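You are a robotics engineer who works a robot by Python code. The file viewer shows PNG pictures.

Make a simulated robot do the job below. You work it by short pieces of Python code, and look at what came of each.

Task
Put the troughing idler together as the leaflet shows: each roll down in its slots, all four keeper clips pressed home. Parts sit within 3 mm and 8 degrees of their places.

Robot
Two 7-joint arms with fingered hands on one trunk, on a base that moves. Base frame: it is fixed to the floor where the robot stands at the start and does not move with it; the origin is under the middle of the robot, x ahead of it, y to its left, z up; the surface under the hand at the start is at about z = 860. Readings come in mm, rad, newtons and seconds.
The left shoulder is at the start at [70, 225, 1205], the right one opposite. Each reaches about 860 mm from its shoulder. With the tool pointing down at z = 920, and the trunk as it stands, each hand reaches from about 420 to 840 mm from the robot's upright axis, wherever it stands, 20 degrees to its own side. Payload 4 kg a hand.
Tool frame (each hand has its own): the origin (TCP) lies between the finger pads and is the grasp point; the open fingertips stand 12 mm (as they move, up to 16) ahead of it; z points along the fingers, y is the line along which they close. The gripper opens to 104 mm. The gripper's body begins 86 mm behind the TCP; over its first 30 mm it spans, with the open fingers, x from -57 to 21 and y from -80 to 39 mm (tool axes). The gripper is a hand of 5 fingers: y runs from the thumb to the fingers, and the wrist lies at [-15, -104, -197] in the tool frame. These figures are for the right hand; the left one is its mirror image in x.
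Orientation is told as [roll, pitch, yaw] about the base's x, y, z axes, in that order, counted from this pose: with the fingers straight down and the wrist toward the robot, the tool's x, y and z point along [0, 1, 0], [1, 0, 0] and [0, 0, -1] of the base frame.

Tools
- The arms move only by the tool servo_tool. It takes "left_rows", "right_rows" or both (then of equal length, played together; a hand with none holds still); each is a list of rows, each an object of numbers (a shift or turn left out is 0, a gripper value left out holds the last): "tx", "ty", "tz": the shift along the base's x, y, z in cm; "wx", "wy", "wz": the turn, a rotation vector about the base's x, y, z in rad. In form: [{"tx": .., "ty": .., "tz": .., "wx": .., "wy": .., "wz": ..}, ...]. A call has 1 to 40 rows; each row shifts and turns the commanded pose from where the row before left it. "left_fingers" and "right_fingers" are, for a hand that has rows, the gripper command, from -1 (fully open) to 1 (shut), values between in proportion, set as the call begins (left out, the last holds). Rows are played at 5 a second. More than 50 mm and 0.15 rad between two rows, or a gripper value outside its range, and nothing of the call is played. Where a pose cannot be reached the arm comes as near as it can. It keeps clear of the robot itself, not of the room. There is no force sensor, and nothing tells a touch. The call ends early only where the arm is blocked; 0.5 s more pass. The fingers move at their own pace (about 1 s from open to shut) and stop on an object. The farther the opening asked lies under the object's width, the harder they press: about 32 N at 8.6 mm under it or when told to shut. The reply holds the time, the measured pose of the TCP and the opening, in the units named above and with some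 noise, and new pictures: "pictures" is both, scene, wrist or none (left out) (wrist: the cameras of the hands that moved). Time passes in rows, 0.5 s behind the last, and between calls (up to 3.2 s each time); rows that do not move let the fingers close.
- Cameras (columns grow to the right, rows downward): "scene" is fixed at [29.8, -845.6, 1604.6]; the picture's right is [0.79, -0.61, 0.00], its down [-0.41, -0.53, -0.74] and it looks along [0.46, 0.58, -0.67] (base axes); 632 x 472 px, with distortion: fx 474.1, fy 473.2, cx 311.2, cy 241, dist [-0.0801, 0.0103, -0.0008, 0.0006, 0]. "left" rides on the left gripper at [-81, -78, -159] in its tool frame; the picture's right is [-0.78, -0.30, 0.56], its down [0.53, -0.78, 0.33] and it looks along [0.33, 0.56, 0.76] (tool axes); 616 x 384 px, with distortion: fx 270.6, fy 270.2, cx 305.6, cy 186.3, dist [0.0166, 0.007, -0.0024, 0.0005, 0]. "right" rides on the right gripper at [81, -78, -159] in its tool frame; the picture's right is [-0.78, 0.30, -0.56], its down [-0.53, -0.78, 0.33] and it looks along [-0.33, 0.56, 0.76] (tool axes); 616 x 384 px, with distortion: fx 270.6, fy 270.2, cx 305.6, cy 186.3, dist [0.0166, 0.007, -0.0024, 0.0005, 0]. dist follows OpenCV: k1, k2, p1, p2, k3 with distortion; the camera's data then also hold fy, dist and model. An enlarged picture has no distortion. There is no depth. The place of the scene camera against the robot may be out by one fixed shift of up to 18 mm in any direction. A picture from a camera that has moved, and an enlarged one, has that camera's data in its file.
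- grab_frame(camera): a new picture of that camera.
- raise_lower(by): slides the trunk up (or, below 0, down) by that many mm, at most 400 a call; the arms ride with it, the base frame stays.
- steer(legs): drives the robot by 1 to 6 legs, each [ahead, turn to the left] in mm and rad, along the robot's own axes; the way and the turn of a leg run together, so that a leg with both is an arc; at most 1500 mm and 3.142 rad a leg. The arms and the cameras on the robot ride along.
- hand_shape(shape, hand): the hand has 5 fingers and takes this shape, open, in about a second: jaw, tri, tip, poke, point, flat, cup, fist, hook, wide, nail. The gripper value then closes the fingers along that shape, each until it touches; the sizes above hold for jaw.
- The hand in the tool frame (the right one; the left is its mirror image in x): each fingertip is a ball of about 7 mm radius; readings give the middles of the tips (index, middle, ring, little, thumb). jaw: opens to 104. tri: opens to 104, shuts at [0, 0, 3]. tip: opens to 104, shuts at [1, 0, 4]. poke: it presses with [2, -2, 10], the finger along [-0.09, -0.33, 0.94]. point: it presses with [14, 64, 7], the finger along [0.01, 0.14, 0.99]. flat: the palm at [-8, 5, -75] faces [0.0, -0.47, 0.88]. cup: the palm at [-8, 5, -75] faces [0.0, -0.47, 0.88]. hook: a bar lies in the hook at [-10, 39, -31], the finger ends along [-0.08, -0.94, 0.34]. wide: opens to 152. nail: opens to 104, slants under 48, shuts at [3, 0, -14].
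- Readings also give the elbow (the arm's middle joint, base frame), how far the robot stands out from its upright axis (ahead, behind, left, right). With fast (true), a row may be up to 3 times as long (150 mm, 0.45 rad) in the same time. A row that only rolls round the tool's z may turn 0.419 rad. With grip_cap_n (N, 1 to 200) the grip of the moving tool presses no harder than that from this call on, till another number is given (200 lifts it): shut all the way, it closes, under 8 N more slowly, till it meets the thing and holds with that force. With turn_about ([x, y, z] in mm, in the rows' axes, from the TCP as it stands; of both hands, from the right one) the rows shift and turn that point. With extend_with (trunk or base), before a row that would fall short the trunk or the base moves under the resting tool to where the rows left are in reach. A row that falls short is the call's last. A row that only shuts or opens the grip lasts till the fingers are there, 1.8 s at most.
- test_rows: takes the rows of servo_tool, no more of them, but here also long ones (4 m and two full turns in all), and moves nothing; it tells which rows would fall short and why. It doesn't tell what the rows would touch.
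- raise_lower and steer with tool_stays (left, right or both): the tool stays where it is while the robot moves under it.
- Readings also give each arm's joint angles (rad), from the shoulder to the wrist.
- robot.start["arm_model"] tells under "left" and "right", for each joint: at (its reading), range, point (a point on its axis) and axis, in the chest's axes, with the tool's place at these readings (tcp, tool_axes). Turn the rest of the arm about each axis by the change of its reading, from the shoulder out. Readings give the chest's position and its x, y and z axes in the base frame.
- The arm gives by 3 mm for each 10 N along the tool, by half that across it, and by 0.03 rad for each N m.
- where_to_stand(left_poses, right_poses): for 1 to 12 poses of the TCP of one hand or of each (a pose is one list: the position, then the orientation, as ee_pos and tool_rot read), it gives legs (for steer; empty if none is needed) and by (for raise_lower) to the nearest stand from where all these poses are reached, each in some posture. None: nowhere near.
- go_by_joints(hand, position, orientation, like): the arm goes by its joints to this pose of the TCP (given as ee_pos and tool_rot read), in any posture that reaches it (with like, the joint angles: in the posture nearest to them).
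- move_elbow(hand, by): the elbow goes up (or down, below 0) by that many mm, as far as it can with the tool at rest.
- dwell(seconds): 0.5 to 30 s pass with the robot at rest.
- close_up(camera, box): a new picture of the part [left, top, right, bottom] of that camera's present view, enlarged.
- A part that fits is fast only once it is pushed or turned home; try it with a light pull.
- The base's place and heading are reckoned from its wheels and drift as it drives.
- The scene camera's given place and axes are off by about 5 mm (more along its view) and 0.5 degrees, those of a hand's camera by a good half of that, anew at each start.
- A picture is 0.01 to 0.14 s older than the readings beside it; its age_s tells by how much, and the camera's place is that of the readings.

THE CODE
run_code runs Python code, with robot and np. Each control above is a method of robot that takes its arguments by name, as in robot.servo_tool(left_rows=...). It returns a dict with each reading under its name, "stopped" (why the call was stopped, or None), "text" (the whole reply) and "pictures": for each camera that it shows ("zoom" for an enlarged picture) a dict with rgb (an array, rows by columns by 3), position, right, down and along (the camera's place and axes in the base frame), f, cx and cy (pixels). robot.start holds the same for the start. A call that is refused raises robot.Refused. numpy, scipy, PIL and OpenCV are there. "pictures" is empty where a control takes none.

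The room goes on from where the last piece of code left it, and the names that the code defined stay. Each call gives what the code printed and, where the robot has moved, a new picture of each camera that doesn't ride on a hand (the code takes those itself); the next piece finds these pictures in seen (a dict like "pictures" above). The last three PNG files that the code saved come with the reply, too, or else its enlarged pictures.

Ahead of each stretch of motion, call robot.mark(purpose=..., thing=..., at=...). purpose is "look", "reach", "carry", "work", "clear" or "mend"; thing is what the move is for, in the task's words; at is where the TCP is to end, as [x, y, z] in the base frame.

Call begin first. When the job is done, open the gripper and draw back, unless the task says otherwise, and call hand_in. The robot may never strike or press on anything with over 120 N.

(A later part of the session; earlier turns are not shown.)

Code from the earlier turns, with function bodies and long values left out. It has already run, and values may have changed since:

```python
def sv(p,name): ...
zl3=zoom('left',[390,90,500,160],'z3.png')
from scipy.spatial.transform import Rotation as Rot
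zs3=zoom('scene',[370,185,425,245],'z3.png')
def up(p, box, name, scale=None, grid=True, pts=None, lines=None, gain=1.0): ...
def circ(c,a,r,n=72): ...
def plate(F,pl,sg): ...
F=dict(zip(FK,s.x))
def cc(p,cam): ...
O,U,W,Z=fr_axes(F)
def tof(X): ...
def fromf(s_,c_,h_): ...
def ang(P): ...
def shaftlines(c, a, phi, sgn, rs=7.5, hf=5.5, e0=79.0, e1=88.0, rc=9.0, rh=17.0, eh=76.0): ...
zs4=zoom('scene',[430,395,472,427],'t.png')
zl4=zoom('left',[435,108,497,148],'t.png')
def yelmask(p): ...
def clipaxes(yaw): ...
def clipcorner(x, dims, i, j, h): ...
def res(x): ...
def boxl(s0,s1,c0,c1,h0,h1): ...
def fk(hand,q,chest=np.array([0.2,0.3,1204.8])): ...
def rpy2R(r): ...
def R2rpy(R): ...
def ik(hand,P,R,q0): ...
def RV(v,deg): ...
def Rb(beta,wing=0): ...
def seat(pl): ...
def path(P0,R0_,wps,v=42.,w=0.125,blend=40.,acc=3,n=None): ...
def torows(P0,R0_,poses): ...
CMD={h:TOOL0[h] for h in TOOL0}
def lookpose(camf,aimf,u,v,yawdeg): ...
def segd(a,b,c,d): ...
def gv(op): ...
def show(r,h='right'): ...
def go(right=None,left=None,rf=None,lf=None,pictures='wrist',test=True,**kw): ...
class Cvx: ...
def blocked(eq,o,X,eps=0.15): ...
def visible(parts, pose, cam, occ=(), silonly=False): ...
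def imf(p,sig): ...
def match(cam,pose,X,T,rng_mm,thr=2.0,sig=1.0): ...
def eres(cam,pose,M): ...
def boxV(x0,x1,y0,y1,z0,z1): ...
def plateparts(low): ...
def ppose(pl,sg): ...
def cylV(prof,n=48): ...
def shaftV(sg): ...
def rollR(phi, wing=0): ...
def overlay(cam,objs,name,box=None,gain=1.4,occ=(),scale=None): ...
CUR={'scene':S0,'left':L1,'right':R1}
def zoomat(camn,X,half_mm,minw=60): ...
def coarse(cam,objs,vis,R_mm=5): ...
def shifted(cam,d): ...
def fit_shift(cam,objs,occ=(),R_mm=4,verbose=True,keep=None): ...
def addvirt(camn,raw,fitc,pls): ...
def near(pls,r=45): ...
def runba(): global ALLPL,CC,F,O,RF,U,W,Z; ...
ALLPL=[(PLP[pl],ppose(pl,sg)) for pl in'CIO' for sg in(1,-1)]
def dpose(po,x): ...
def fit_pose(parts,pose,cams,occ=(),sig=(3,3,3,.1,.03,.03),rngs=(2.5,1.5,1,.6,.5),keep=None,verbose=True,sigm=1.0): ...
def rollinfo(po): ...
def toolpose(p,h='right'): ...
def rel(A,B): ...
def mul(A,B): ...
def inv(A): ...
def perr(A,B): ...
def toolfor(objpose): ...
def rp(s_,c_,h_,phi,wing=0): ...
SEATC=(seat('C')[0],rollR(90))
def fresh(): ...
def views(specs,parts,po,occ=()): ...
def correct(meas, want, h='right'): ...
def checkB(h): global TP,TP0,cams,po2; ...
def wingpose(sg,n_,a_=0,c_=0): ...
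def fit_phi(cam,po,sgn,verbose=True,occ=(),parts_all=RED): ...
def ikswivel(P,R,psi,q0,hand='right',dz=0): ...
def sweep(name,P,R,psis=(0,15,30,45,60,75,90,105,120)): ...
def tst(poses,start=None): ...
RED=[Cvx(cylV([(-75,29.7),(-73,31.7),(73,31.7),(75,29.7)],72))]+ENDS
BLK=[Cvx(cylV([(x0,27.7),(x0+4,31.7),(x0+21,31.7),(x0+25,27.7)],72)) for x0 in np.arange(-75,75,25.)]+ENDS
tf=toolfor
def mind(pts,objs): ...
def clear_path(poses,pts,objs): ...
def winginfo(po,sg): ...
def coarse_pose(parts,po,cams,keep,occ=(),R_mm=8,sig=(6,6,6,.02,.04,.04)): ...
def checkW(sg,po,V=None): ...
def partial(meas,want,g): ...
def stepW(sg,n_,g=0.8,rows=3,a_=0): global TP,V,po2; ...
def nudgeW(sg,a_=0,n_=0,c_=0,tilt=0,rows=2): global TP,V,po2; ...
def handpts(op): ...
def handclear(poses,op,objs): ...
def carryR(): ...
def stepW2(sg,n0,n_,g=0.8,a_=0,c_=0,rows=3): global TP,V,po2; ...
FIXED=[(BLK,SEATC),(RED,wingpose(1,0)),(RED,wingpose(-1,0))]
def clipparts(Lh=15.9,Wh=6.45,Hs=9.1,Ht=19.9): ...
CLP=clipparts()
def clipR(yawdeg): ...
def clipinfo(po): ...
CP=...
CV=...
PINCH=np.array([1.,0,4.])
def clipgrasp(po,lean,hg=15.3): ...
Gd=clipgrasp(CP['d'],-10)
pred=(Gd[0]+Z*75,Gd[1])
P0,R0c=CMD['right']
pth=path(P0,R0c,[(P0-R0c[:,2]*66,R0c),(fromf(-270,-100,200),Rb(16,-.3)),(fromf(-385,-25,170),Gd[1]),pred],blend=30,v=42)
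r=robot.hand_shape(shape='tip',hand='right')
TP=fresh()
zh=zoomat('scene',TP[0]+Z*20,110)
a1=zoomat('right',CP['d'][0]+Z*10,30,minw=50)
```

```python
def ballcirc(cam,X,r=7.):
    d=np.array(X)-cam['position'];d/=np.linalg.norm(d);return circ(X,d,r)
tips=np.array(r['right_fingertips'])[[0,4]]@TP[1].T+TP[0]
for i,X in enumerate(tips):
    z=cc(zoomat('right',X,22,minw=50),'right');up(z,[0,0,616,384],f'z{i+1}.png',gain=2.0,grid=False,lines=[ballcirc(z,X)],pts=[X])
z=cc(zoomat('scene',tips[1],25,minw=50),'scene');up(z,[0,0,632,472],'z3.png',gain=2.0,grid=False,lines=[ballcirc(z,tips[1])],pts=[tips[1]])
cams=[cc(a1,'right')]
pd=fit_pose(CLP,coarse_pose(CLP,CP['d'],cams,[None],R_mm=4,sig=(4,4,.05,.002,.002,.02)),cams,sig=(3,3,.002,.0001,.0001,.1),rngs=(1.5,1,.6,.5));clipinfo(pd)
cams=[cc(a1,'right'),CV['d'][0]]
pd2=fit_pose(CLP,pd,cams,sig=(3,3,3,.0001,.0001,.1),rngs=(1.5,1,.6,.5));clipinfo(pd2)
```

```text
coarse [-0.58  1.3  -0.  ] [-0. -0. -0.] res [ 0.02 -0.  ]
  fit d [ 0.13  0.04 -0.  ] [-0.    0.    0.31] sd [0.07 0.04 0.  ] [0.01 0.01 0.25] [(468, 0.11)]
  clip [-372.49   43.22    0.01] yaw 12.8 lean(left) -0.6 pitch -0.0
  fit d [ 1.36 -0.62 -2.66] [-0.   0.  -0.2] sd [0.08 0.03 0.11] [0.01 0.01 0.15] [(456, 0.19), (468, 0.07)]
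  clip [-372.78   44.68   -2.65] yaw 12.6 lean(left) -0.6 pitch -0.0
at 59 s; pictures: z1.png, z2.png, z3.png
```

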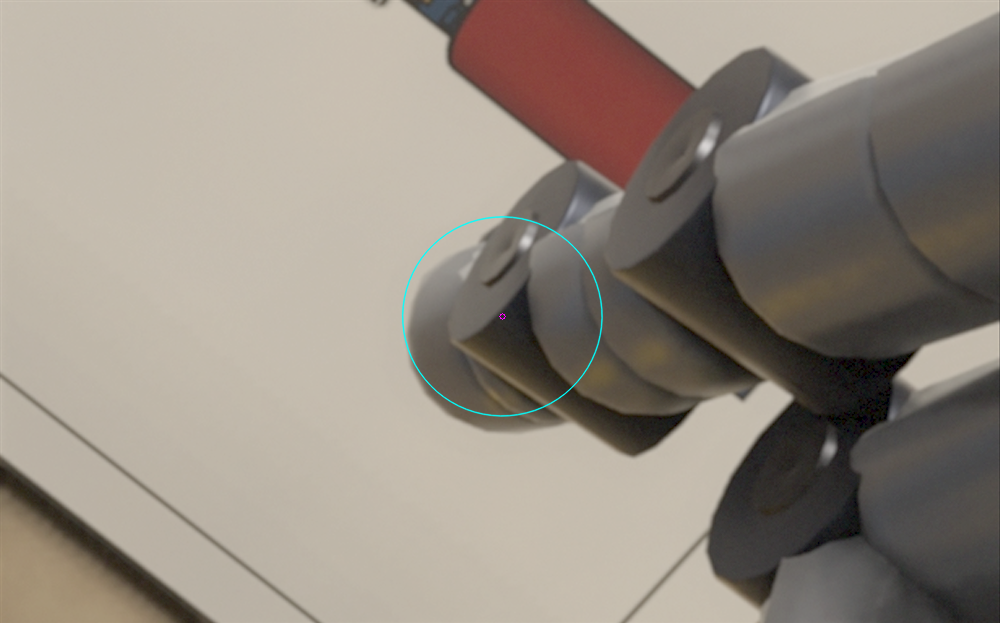

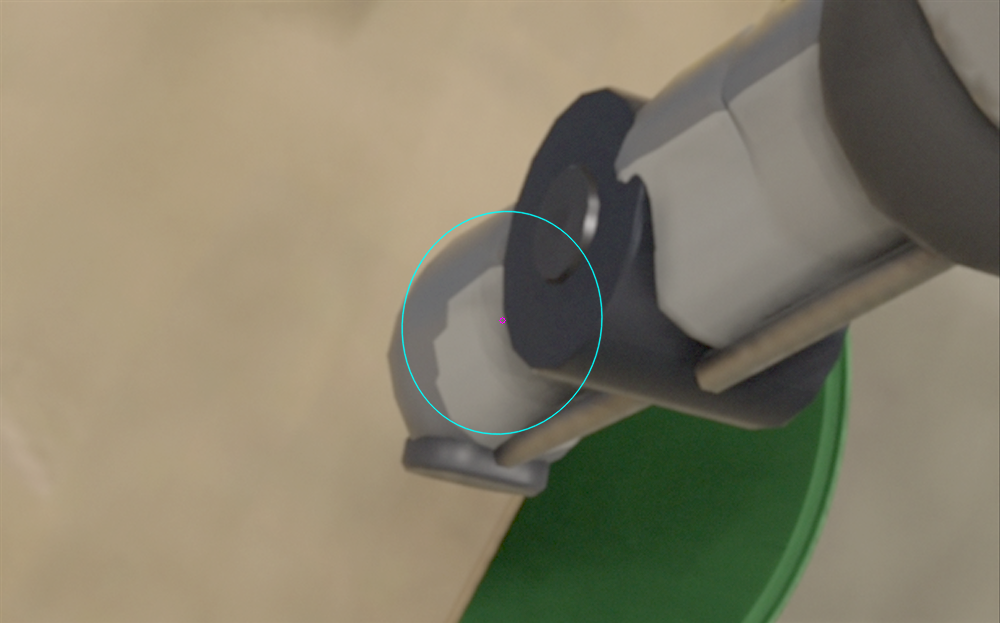

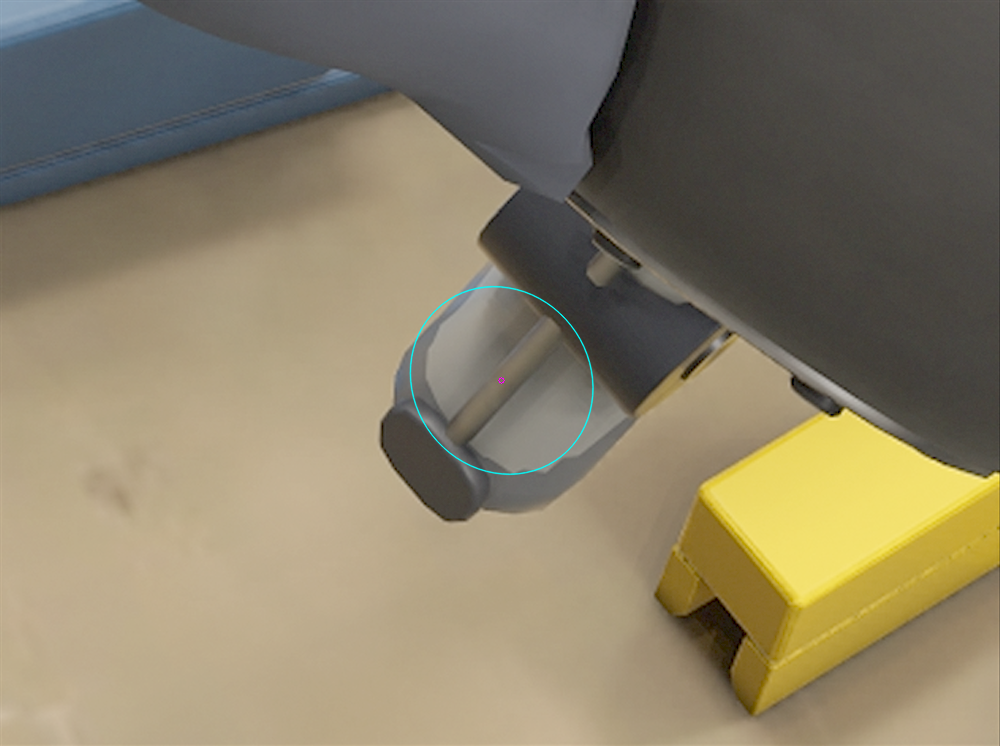

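```python
PINCH=np.array([0.7,-1.2,3.8])
CP['d']=(fromf(-372.6,43.6,0),clipR(12.7))
Gd=clipgrasp(CP['d'],-10,hg=15.0)
r=go(right=path(*CMD['right'],[Gd],v=26,acc=2),rf=gv(48),pictures='none');print(r['right_fingertips'])
def tipview(r,po,extra=('scene',),names=('z1.png','z2.png','z3.png'),half=34):
    tips=np.array(r['right_fingertips'])[[0,4]]@TP[1].T+TP[0]
    print('  tips in clip coords',(tips-po[0])@po[1])
    out=[]
    for camn,nm in zip(('right',)+tuple(extra),names):
        z=cc(zoomat(camn,po[0]+po[1][:,2]*14,half,minw=50),camn);out.append(z)
        h,w=z['rgb'].shape[:2];top=np.array([[x*15.9,y*6.45,19.9] for x,y in[(1,1),(1,-1),(-1,-1),(-1,1),(1,1)]])@po[1].T+po[0]
        up(z,[0,0,w,h],nm,gain=1.7,grid=False,lines=[ballcirc(z,X) for X in tips]+[top],pts=tips)
    return out
TP=fresh();print(perr(TP,CMD['right']))
zz=tipview(r,CP['d'],extra=('scene','left'))
```

```text
t 62.7 stopped None | pos [-372.89   44.38   19.  ] cmd [-373.65   45.07   18.62] open 48.0 q [-0.929, 1.927, -0.169, 1.026, 0.363, 0.621, 1.833] elbow [-333.15 -267.09  398.5 ] chest z 1206.2
[[-0.4, 30.4, 3.7], [-8.8, -4.3, -47.2], [-25.2, -7.4, -55.1], [-36.3, -7.2, -61.5], [-0.2, -32.4, 2.9]]
(array([ 1.13, -2.17,  0.27]), array([-0.02, -0.1 ,  0.16]))
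  tips in clip coords [[ 29.73   0.55  15.18]
 [-33.07   0.44  16.  ]]
at 63 s; pictures: scene, z1.png, z2.png, z3.png
```

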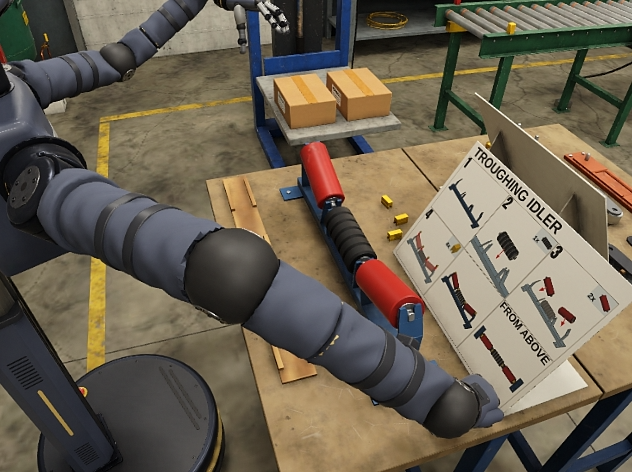

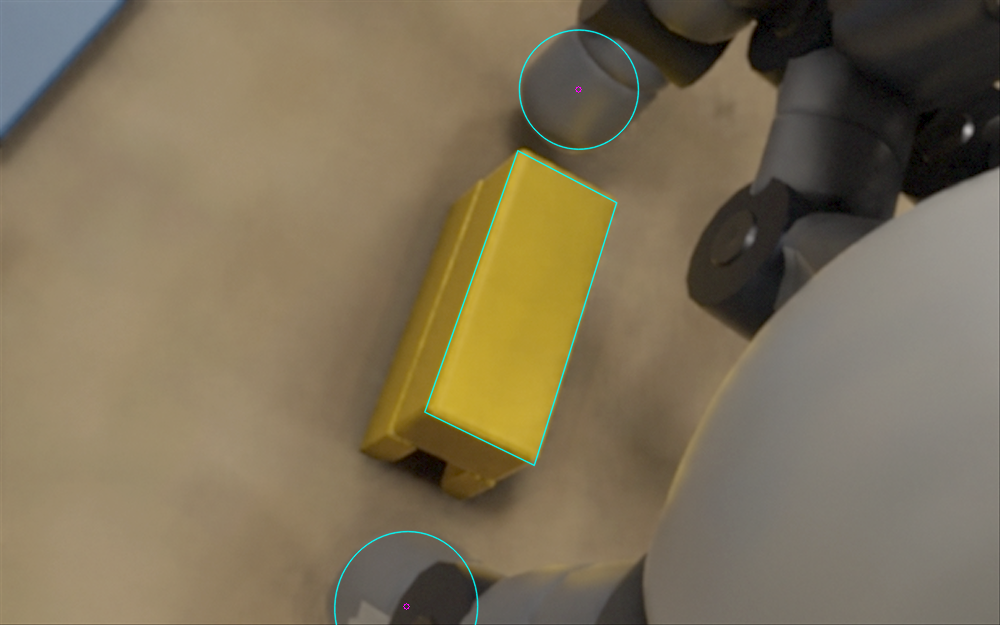

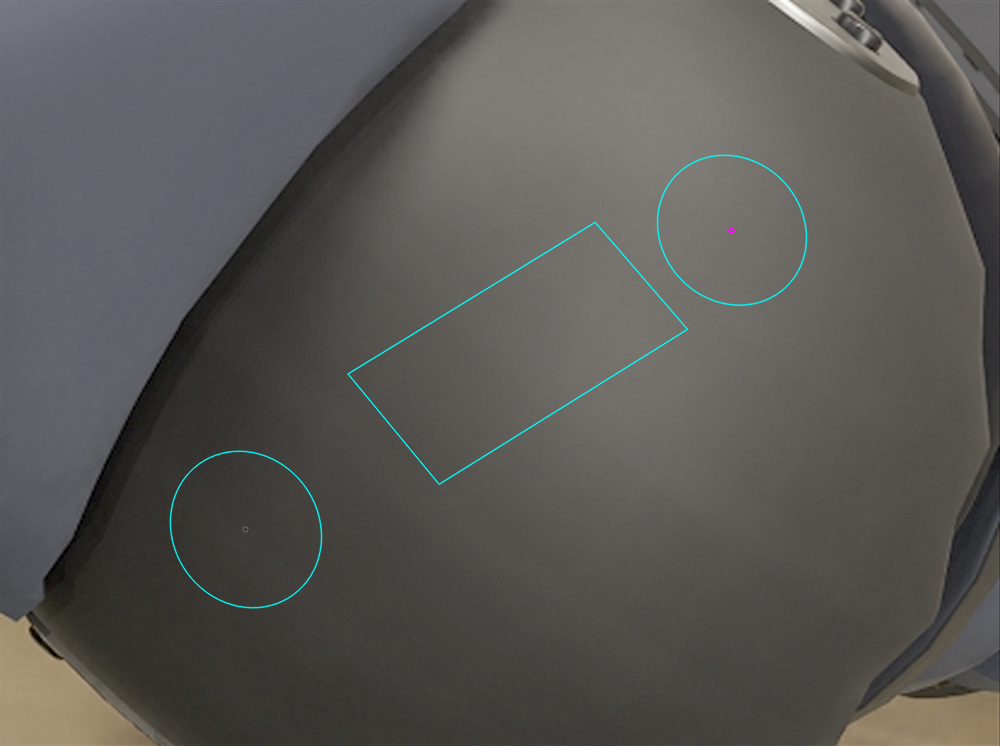

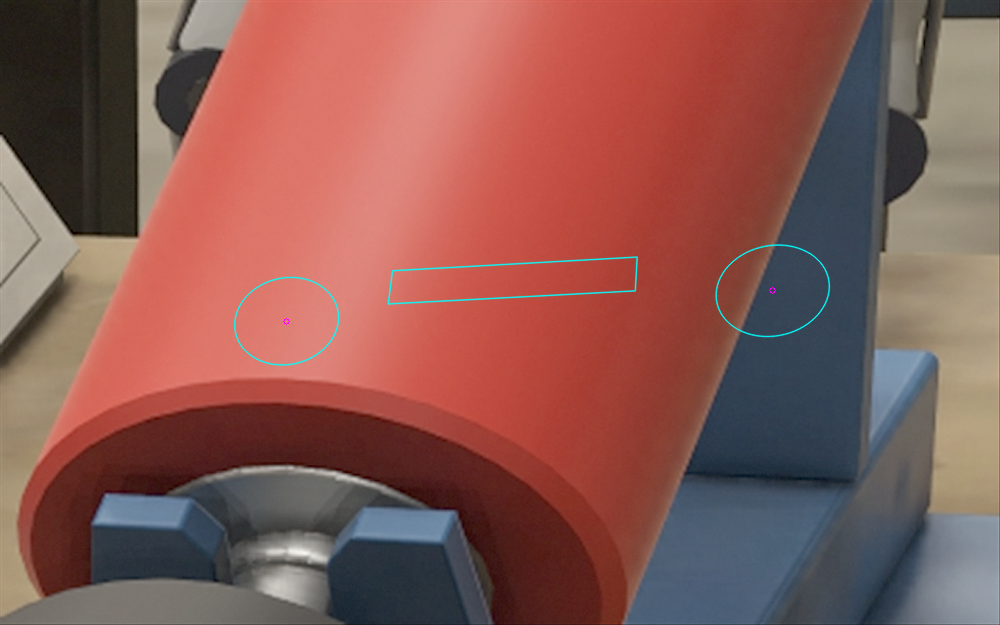

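```python
r=go(right=[CMD['right']],rf=1.0,test=False,pictures='none',grip_cap_n=12);print(r['right_fingertips'])
TP=fresh();print(perr(TP,CMD['right']))
a1=cc(zoomat('right',CP['d'][0]+Z*12,28,minw=50),'right')
def fitclip(po,cams,occ=(),sig=(3,3,3,.1,.05,.1),R_mm=5,keep=None,csig=(4,4,4,.01,.01,.02)):
    keep=keep or [None]*len(cams)
    p1=coarse_pose(CLP,po,cams,keep,occ=occ,R_mm=R_mm,sig=csig)
    return fit_pose(CLP,p1,cams,occ=occ,sig=sig,rngs=(1.5,1,.6,.5),keep=keep)
pc=fitclip(CP['d'],[a1],sig=(3,3,.05,.05,.05,.1),csig=(4,4,.1,.01,.01,.02));clipinfo(pc);print(rel(TP,pc))
overlay(a1,[(CLP,pc)],'z1.png',gain=1.6)
print((np.array(r['right_fingertips'])[[0,4]]@TP[1].T+TP[0]-pc[0])@pc[1])
```

```text
t 64.0 stopped None | pos [-372.89   44.38   19.1 ] cmd [-373.65   45.07   18.62] open 26.9 q [-0.927, 1.927, -0.171, 1.026, 0.363, 0.62, 1.833] elbow [-333.15 -267.09  398.5 ] chest z 1206.1
[[0.9, 18.0, 3.6], [-8.7, -4.3, -49.0], [-25.0, -7.5, -56.8], [-35.6, -7.9, -63.1], [-0.5, -24.4, 3.1]]
(array([ 1.06, -2.2 ,  0.41]), array([-0.04, -0.12,  0.18]))
  coarse [-2.57  0.05 -0.  ] [-0.   -0.01  0.01] res [ 0.02 -0.04]
  fit d [-0.31 -0.1   0.01] [-0.09 -0.3   1.24] sd [0.22 0.09 0.1 ] [0.31 0.72 0.28] [(400, 0.1)]
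  clip [-373.29   40.81    0.01] yaw 14.0 lean(left) 0.1 pitch 0.3
(array([-3.48, -2.17, 18.7 ]), array([[ 0.02,  0.98,  0.17],
       [ 1.  , -0.02, -0.01],
       [-0.  ,  0.17, -0.98]]))
[[ 20.28   1.32  15.52]
 [-22.14   0.65  15.99]]
at 64 s; pictures: scene, z1.png
```

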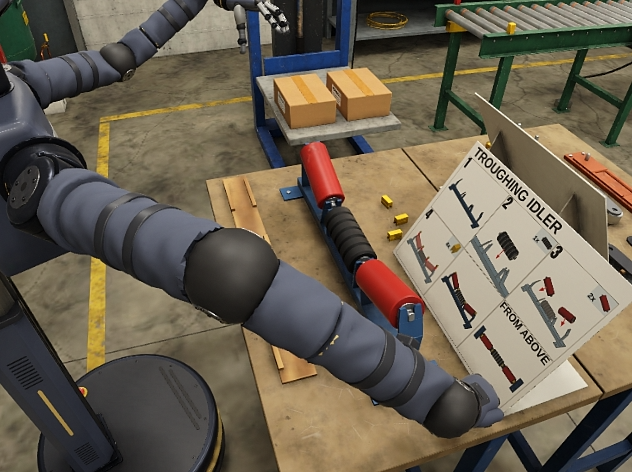

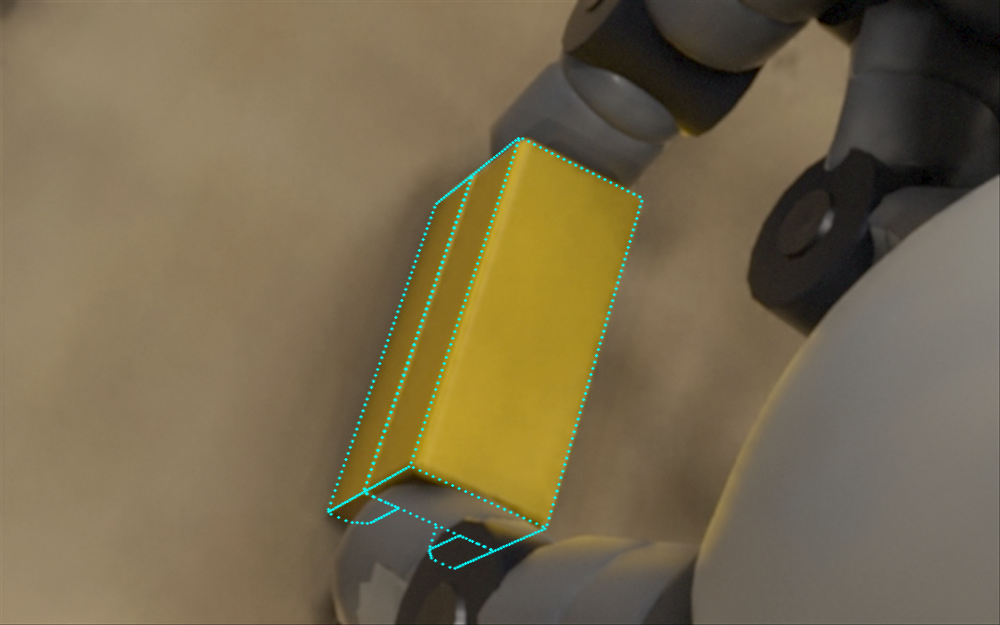

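```python
GR=rel(TP,pc)
def clipseat(pl,sg,up_=0,a_=0,c_=0):
    P,a,w,n=plate(F,pl,sg);y=np.cross(n,w)
    return P+n*(F['H']-9.1+up_)+y*a_+w*c_,np.array([w,y,n]).T
def seatinfo(po,pl,sg):
    S=clipseat(pl,sg);d,R=rel(S,po);rv=np.degrees(Rot.from_matrix(R).as_rotvec())
    print('  clip vs seat: along %.2f across(left+) %.2f up %.2f | lean(right+) %.1f pitch %.1f yaw %.1f'%(d[0],d[1],d[2],rv[0],rv[1],rv[2]))
    return d,rv
def sph(r,n=60):
    i=np.arange(n)+.5;ph=np.arccos(1-2*i/n);th=np.pi*(1+5**.5)*i;return r*np.c_[np.cos(th)*np.sin(ph),np.sin(th)*np.sin(ph),np.cos(ph)]
def fingerocc(r):
    t=np.array(r['right_fingertips'])+[-.4,-.6,0]
    return ([Cvx(np.vstack([t[4]+sph(8.8),t[4]+[2,-5,-22]+sph(13),t[4]+[3,-6,-50]+sph(12)]),step=50),Cvx(np.vstack([t[0]+sph(7.8),t[0]+[3,10,-18]+sph(11),t[0]+[6,18,-38]+sph(12)]),step=50)],TP)
CPTS=np.vstack([c.P[::8] for c in CLP])
def pinchpts(op):
    y=op/2+7
    return np.array([[0,y,4],[0,-y,3],[3,y+9,-14],[2,-y-4,-20],[6,y+16,-35],[3,-y-6,-48],[-8,-4,-47],[-25,-7,-55],[-36,-8,-61],[-10,15,-28],[-27,12,-33],[-42,8,-42],[-10,38,-42],[-28,35,-45]],float)
def pinchclear(poses,op,objs): return np.round([mind(pinchpts(op)@R.T+P,objs)-8 for P,R in poses])
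wp=[tf((pc[0]+Z*60,pc[1])),tf((fromf(-325,15,190),RV(W,-12)@clipR(4))),tf(clipseat('O',-1,42)),tf(clipseat('O',-1,17))]
p3=path(*CMD['right'],wp,v=36,w=.11,blend=22)
print(tst(p3+[tf(clipseat('O',-1,0))]),clear_path(p3,CPTS,ALLPL+FIXED),pinchclear(p3+[tf(clipseat('O',-1,0))],32,ALLPL+FIXED))
print(np.round([mind(np.array([P+R@[81,-78,-159]]),FIXED+ALLPL) for P,R in p3]))
robot.mark(purpose='carry',thing='first keeper clip',at=list(tf(clipseat('O',-1))[0]))
r=go(right=p3,pictures='none');print(r['right_fingertips'])
TP=fresh();print(perr(TP,CMD['right']));po=mul(TP,GR);seatinfo(po,'O',-1)
ZC={}
for i,camn in enumerate(('right','left','scene')):
    ZC[camn]=zoomat(camn,clipseat('O',-1,16)[0],32,minw=44);overlay(cc(ZC[camn],camn),[(CLP,po)]+ALLPL+FIXED,f'z{i+1}.png',gain=1.6,occ=[fingerocc(r)])
```

```text
every row is in reach [107.  86.  63.  61.  61.  60.  57.  39.  22.  14.   4.   2.] [66. 63. 60. 61. 61. 61. 58. 38. 30. 23. 15.  9. -1.]
[ 86.  93.  98.  88. 122. 154. 180. 199. 211. 213. 204. 196.]
t 68.4 stopped None | pos [-247.01    1.5   193.7 ] cmd [-247.97    2.27  192.83] open 24.2 q [0.497, 0.644, 0.504, 1.92, -2.833, 1.979, 3.004] elbow [-224.38 -271.22  129.7 ] chest z 1204.6
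[[-0.1, 18.9, 3.8], [-8.2, -2.6, -58.1], [-25.3, -4.1, -66.1], [-36.8, -5.3, -70.1], [0.9, -23.0, 2.3]]
(array([ 1.95, -1.24, -0.11]), array([0.06, 0.06, 0.11]))
  clip vs seat: along -1.25 across(left+) 1.88 up 17.56 | lean(right+) 0.1 pitch 0.0 yaw 0.1
at 68 s; pictures: scene, z1.png, z2.png, z3.png
```

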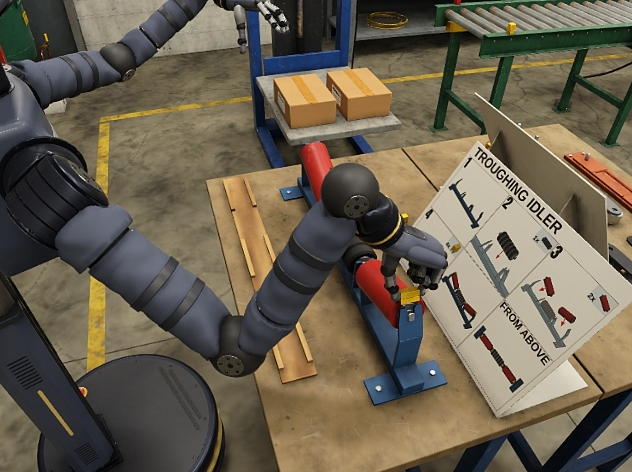

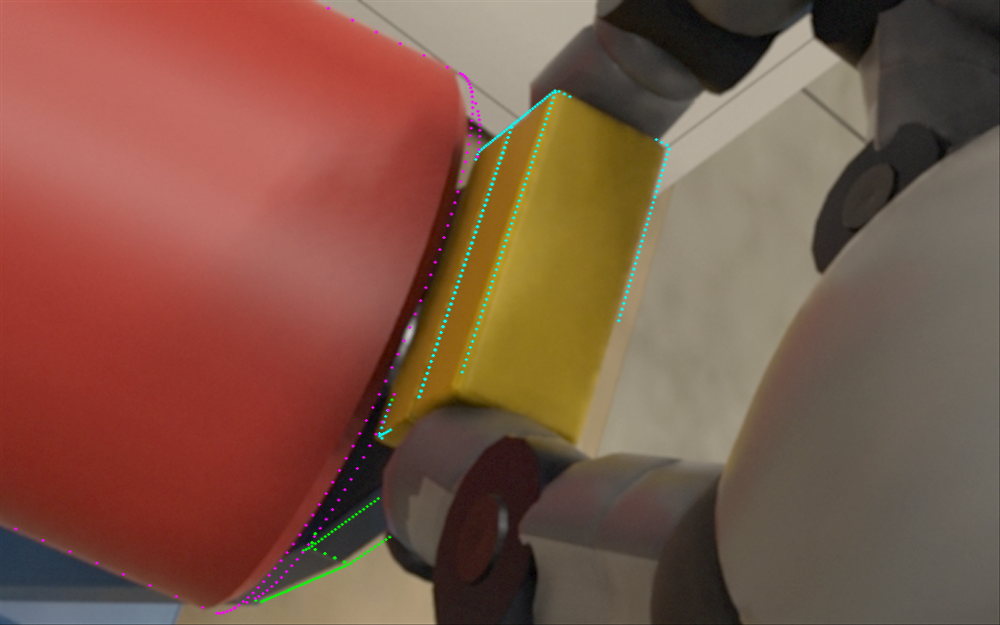

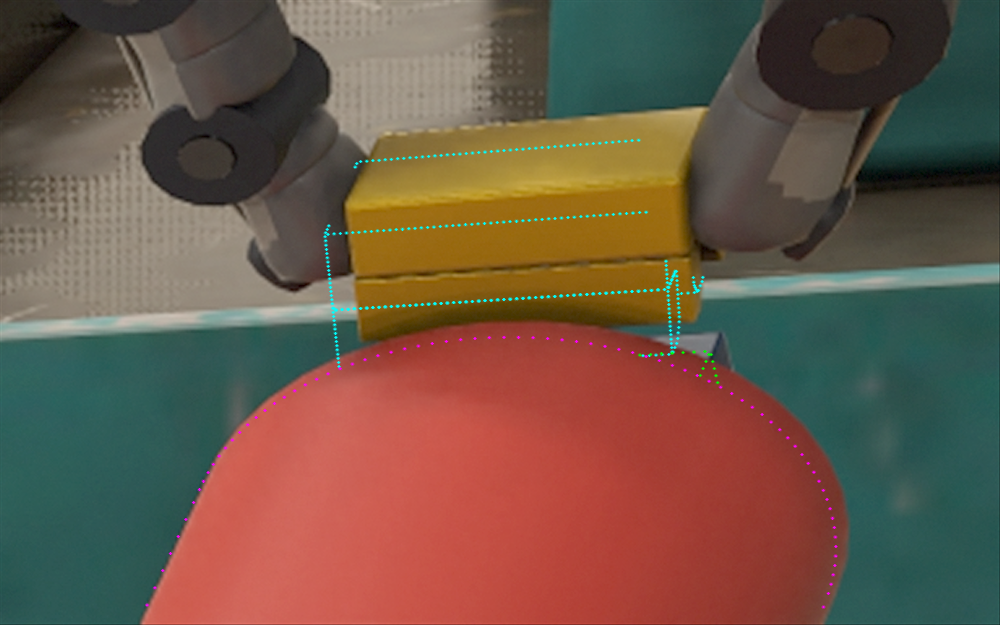

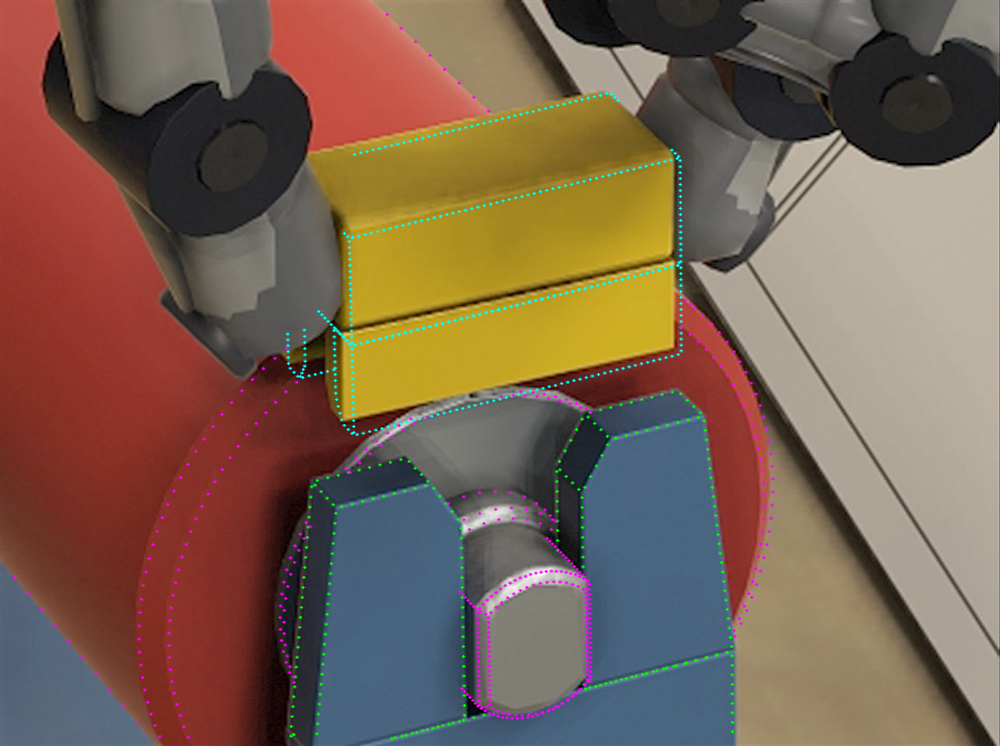

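```python
FIXED=[(BLK,(SEATC[0]+Z*.3,SEATC[1])),(RED,wingpose(1,0.5,-.5)),(RED,wingpose(-1,0,.5,.1))]
PLACED=[]
def checkC(pl,sg,po,r,camns=('right','left','scene'),half=32,ref_r=48,save=True,free=False):
    cams=[];S=clipseat(pl,sg);occ=[] if free else [fingerocc(r)]
    for camn in camns:
        z=cc(zoomat(camn,(S[0]+po[0])/2+S[1][:,2]*8,half,minw=44),camn);print(camn,end='')
        cams.append(fit_shift(z,ALLPL+FIXED,occ=[(CLP,po)]+occ+PLACED,keep=lambda X:np.linalg.norm(X-S[0],axis=1)<ref_r,R_mm=1 if camn=='scene' else 3.5))
    p2=fitclip(po,cams,occ=ALLPL+FIXED+occ+PLACED,R_mm=4);seatinfo(p2,pl,sg)
    if save:
        for i,c in enumerate(cams): overlay(c,[(CLP,p2)]+ALLPL+FIXED,f'z{i+1}.png',gain=1.6,occ=occ+PLACED)
    return p2,cams
po2,cams=checkC('O',-1,po,r)
t1=correct(po2,clipseat('O',-1,11));t2=correct(po2,clipseat('O',-1,-4))
print(tst(path(*CMD['right'],[t1],n=2)+path(*t1,[t2],n=3)))
```

```text
right  shift px [-6.13 -0.4 ] n 220 med mm 0.096
left  shift px [  8.1  -11.81] n 97 med mm 0.092
scene  shift px [-0.55 -0.04] n 614 med mm 0.108
  coarse [-0.72 -0.07  1.32] [ 0.   -0.01 -0.04] res [-0.11  0.16 -0.13 -0.07  0.04  0.  ]
  fit d [-0.3   0.01 -0.22] [ 0.66  1.43 -0.34] sd [0.06 0.09 0.04] [0.32 0.23 0.2 ] [(268, 0.11), (295, 0.13), (369, 0.08)]
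  clip vs seat: along -2.27 across(left+) 1.82 up 18.66 | lean(right+) 0.7 pitch 1.4 yaw -0.3
every row is in reach
at 68 s; pictures: scene, z1.png, z2.png, z3.png
```

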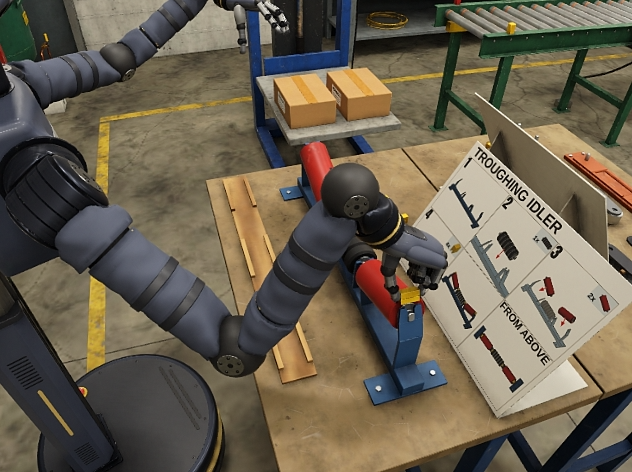

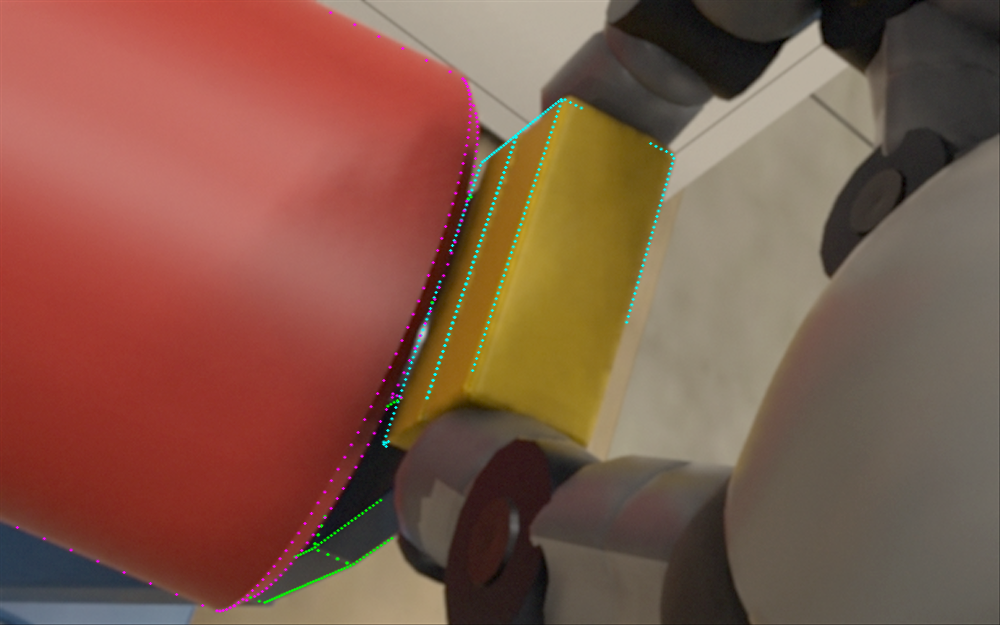

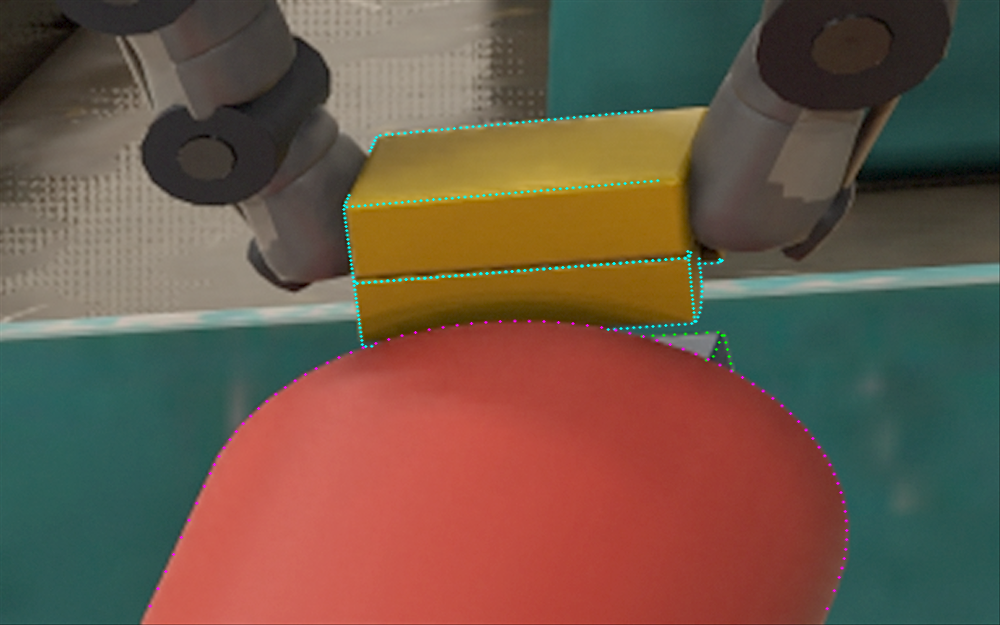

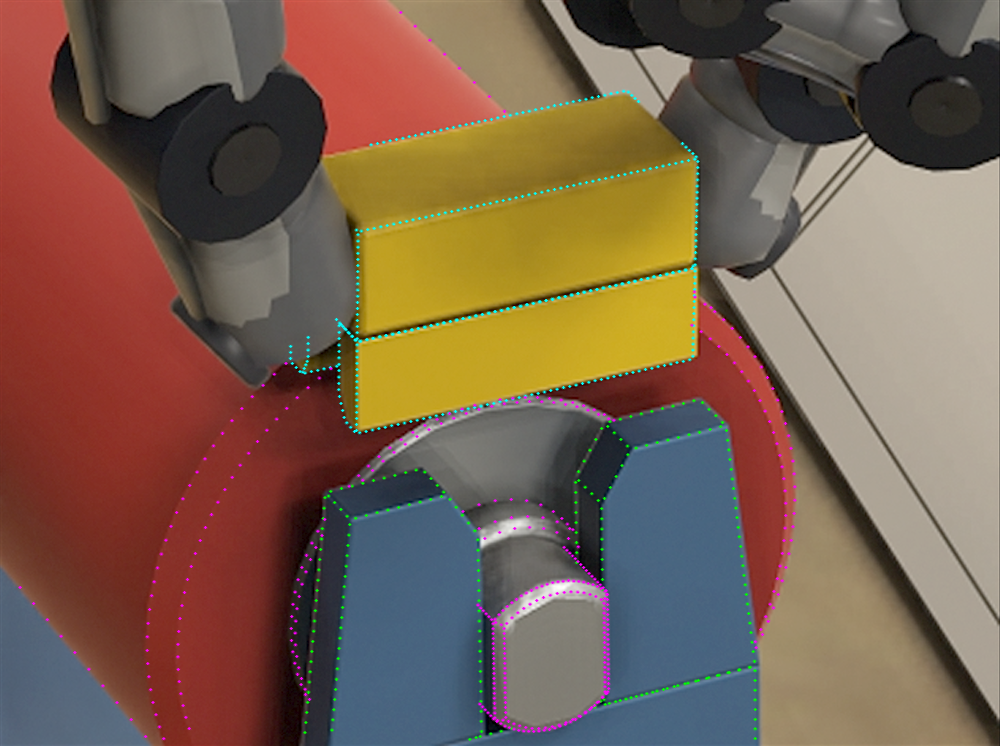

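```python
def stepC(pl,sg,up0,up1,g=0.8,rows=2,a_=0,c_=0,**kw):
    global TP,po2,cams,r
    t0=correct(po2,partial(po2,clipseat(pl,sg,up0,a_,c_),g));t1=correct(po2,partial(po2,clipseat(pl,sg,up1,a_,c_),g))
    r=go(right=[t0]+path(*t0,[t1],n=rows),pictures='none',**kw)
    TP0=TP;TP=fresh();print(perr(TP,CMD['right']),r['right_fingertips'][0],r['right_fingertips'][4])
    po=mul(TP,rel(TP0,po2));seatinfo(po,pl,sg)
    po2,cams=checkC(pl,sg,po,r,camns=CN)
CN=('right','left','scene')
stepC('O',-1,16,11.3)
```

```text
t 69.4 stopped None | pos [-251.46    3.61  186.7 ] cmd [-251.98    4.2   186.56] open 24.2 q [0.464, 0.635, 0.522, 1.925, -2.833, 1.934, 2.988] elbow [-223.07 -274.81  123.  ] chest z 1204.6
(array([ 1.9 , -0.3 ,  0.06]), array([-0.08,  0.04,  0.03])) [-0.1, 18.9, 3.8] [0.9, -23.0, 2.3]
  clip vs seat: along 0.99 across(left+) -0.11 up 11.48 | lean(right+) 0.1 pitch 0.2 yaw -0.2
right  shift px [-1.16 -0.54] n 220 med mm 0.064
left  shift px [  7.77 -11.86] n 96 med mm 0.103
scene  shift px [-0.78  0.29] n 588 med mm 0.096
  coarse [ 0.03  0.59 -0.93] [-0.02 -0.    0.07] res [-0.08 -0.   -0.13 -0.16 -0.1   0.11]
  fit d [ 0.04 -0.12 -0.01] [-0.3   0.06 -0.19] sd [0.07 0.09 0.04] [0.32 0.24 0.2 ] [(239, 0.06), (274, 0.16), (368, 0.07)]
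  clip vs seat: along 1.05 across(left+) 0.36 up 10.54 | lean(right+) -0.2 pitch 0.2 yaw -0.3
at 69 s; pictures: scene, z1.png, z2.png, z3.png
```

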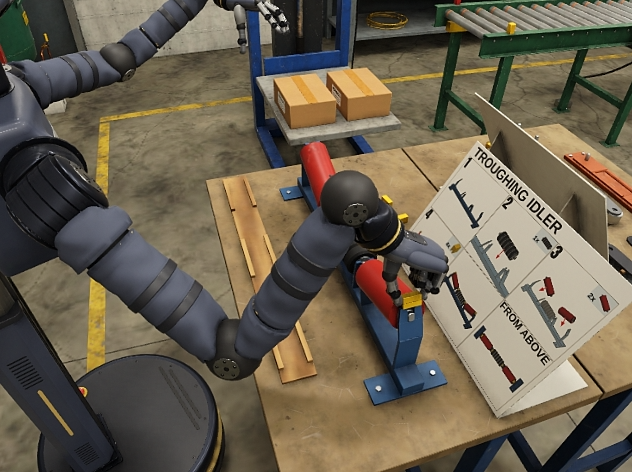

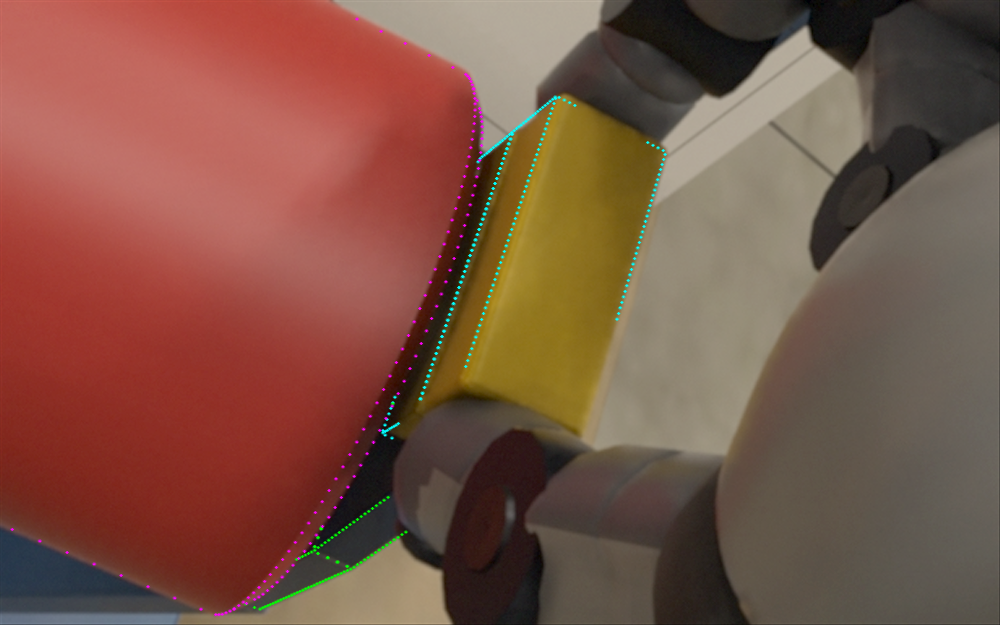

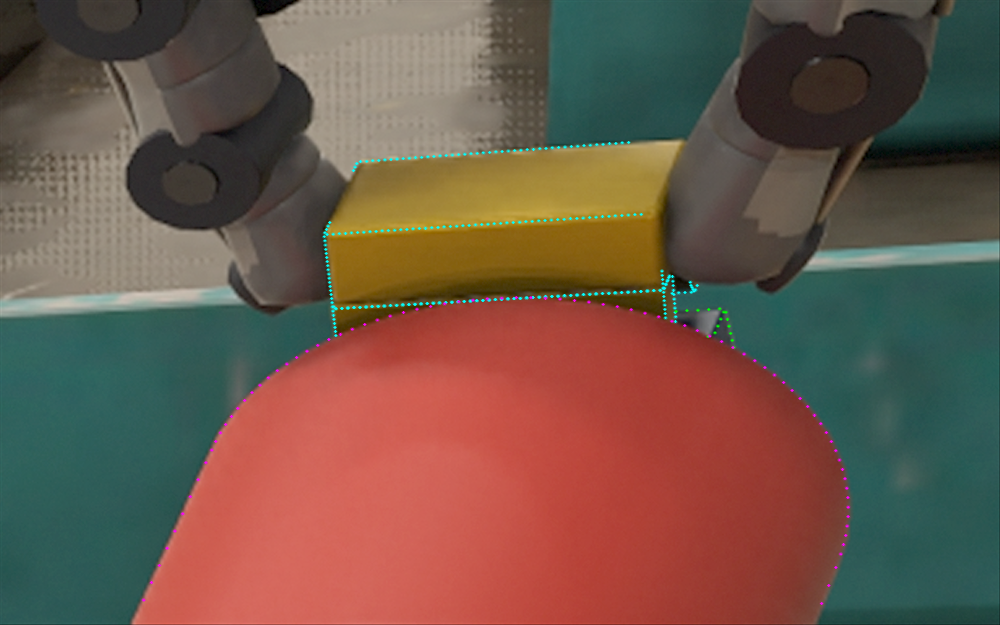

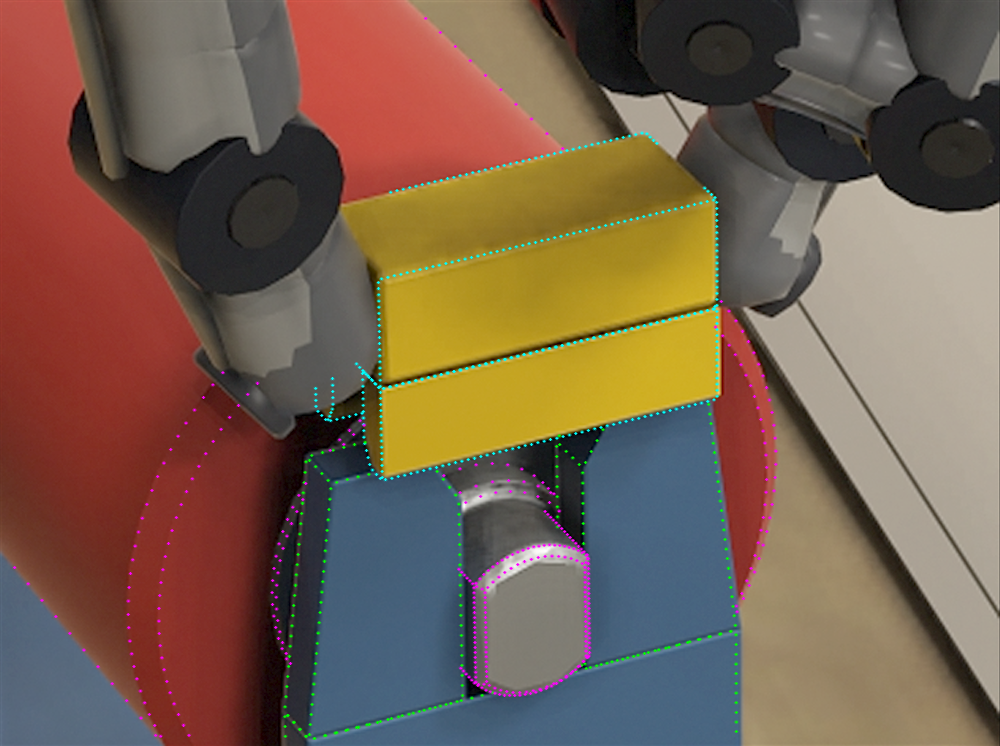

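```python
robot.mark(purpose='work',thing='first keeper clip',at=list(tf(clipseat('O',-1))[0]))
stepC('O',-1,9.8,0.5,g=0.5,rows=4,c_=0.2)
```

```text
t 70.9 stopped None | pos [-255.44    2.98  179.  ] cmd [-255.77    3.31  177.26] open 24.3 q [0.436, 0.627, 0.543, 1.925, -2.831, 1.911, 2.978] elbow [-223.09 -282.5   119.  ] chest z 1204.6
(array([ 2.06, -1.64, -0.7 ]), array([-0.01, -0.04, -0.1 ])) [0.7, 18.2, 4.0] [0.9, -23.0, 2.3]
  clip vs seat: along -1.17 across(left+) 0.40 up -0.15 | lean(right+) -0.2 pitch 0.2 yaw -0.2
right  shift px [-10.39   5.15] n 184 med mm 0.072
left  shift px [  3.46 -12.42] n 82 med mm 0.041
scene  shift px [-0.81  0.25] n 521 med mm 0.096
  coarse [ 1.04 -0.66  1.48] [ 0.01  0.   -0.02] res [-0.12  0.06 -0.07 -0.1  -0.    0.04]
  fit d [ 0.32  0.37 -0.03] [ 1.16 -0.46 -0.19] sd [0.12 0.17 0.05] [0.5  0.29 0.29] [(113, 0.07), (98, 0.2), (353, 0.08)]
  clip vs seat: along 0.19 across(left+) 0.10 up 1.29 | lean(right+) 1.0 pitch -0.2 yaw -0.5
at 71 s; pictures: scene, z1.png, z2.png, z3.png
```

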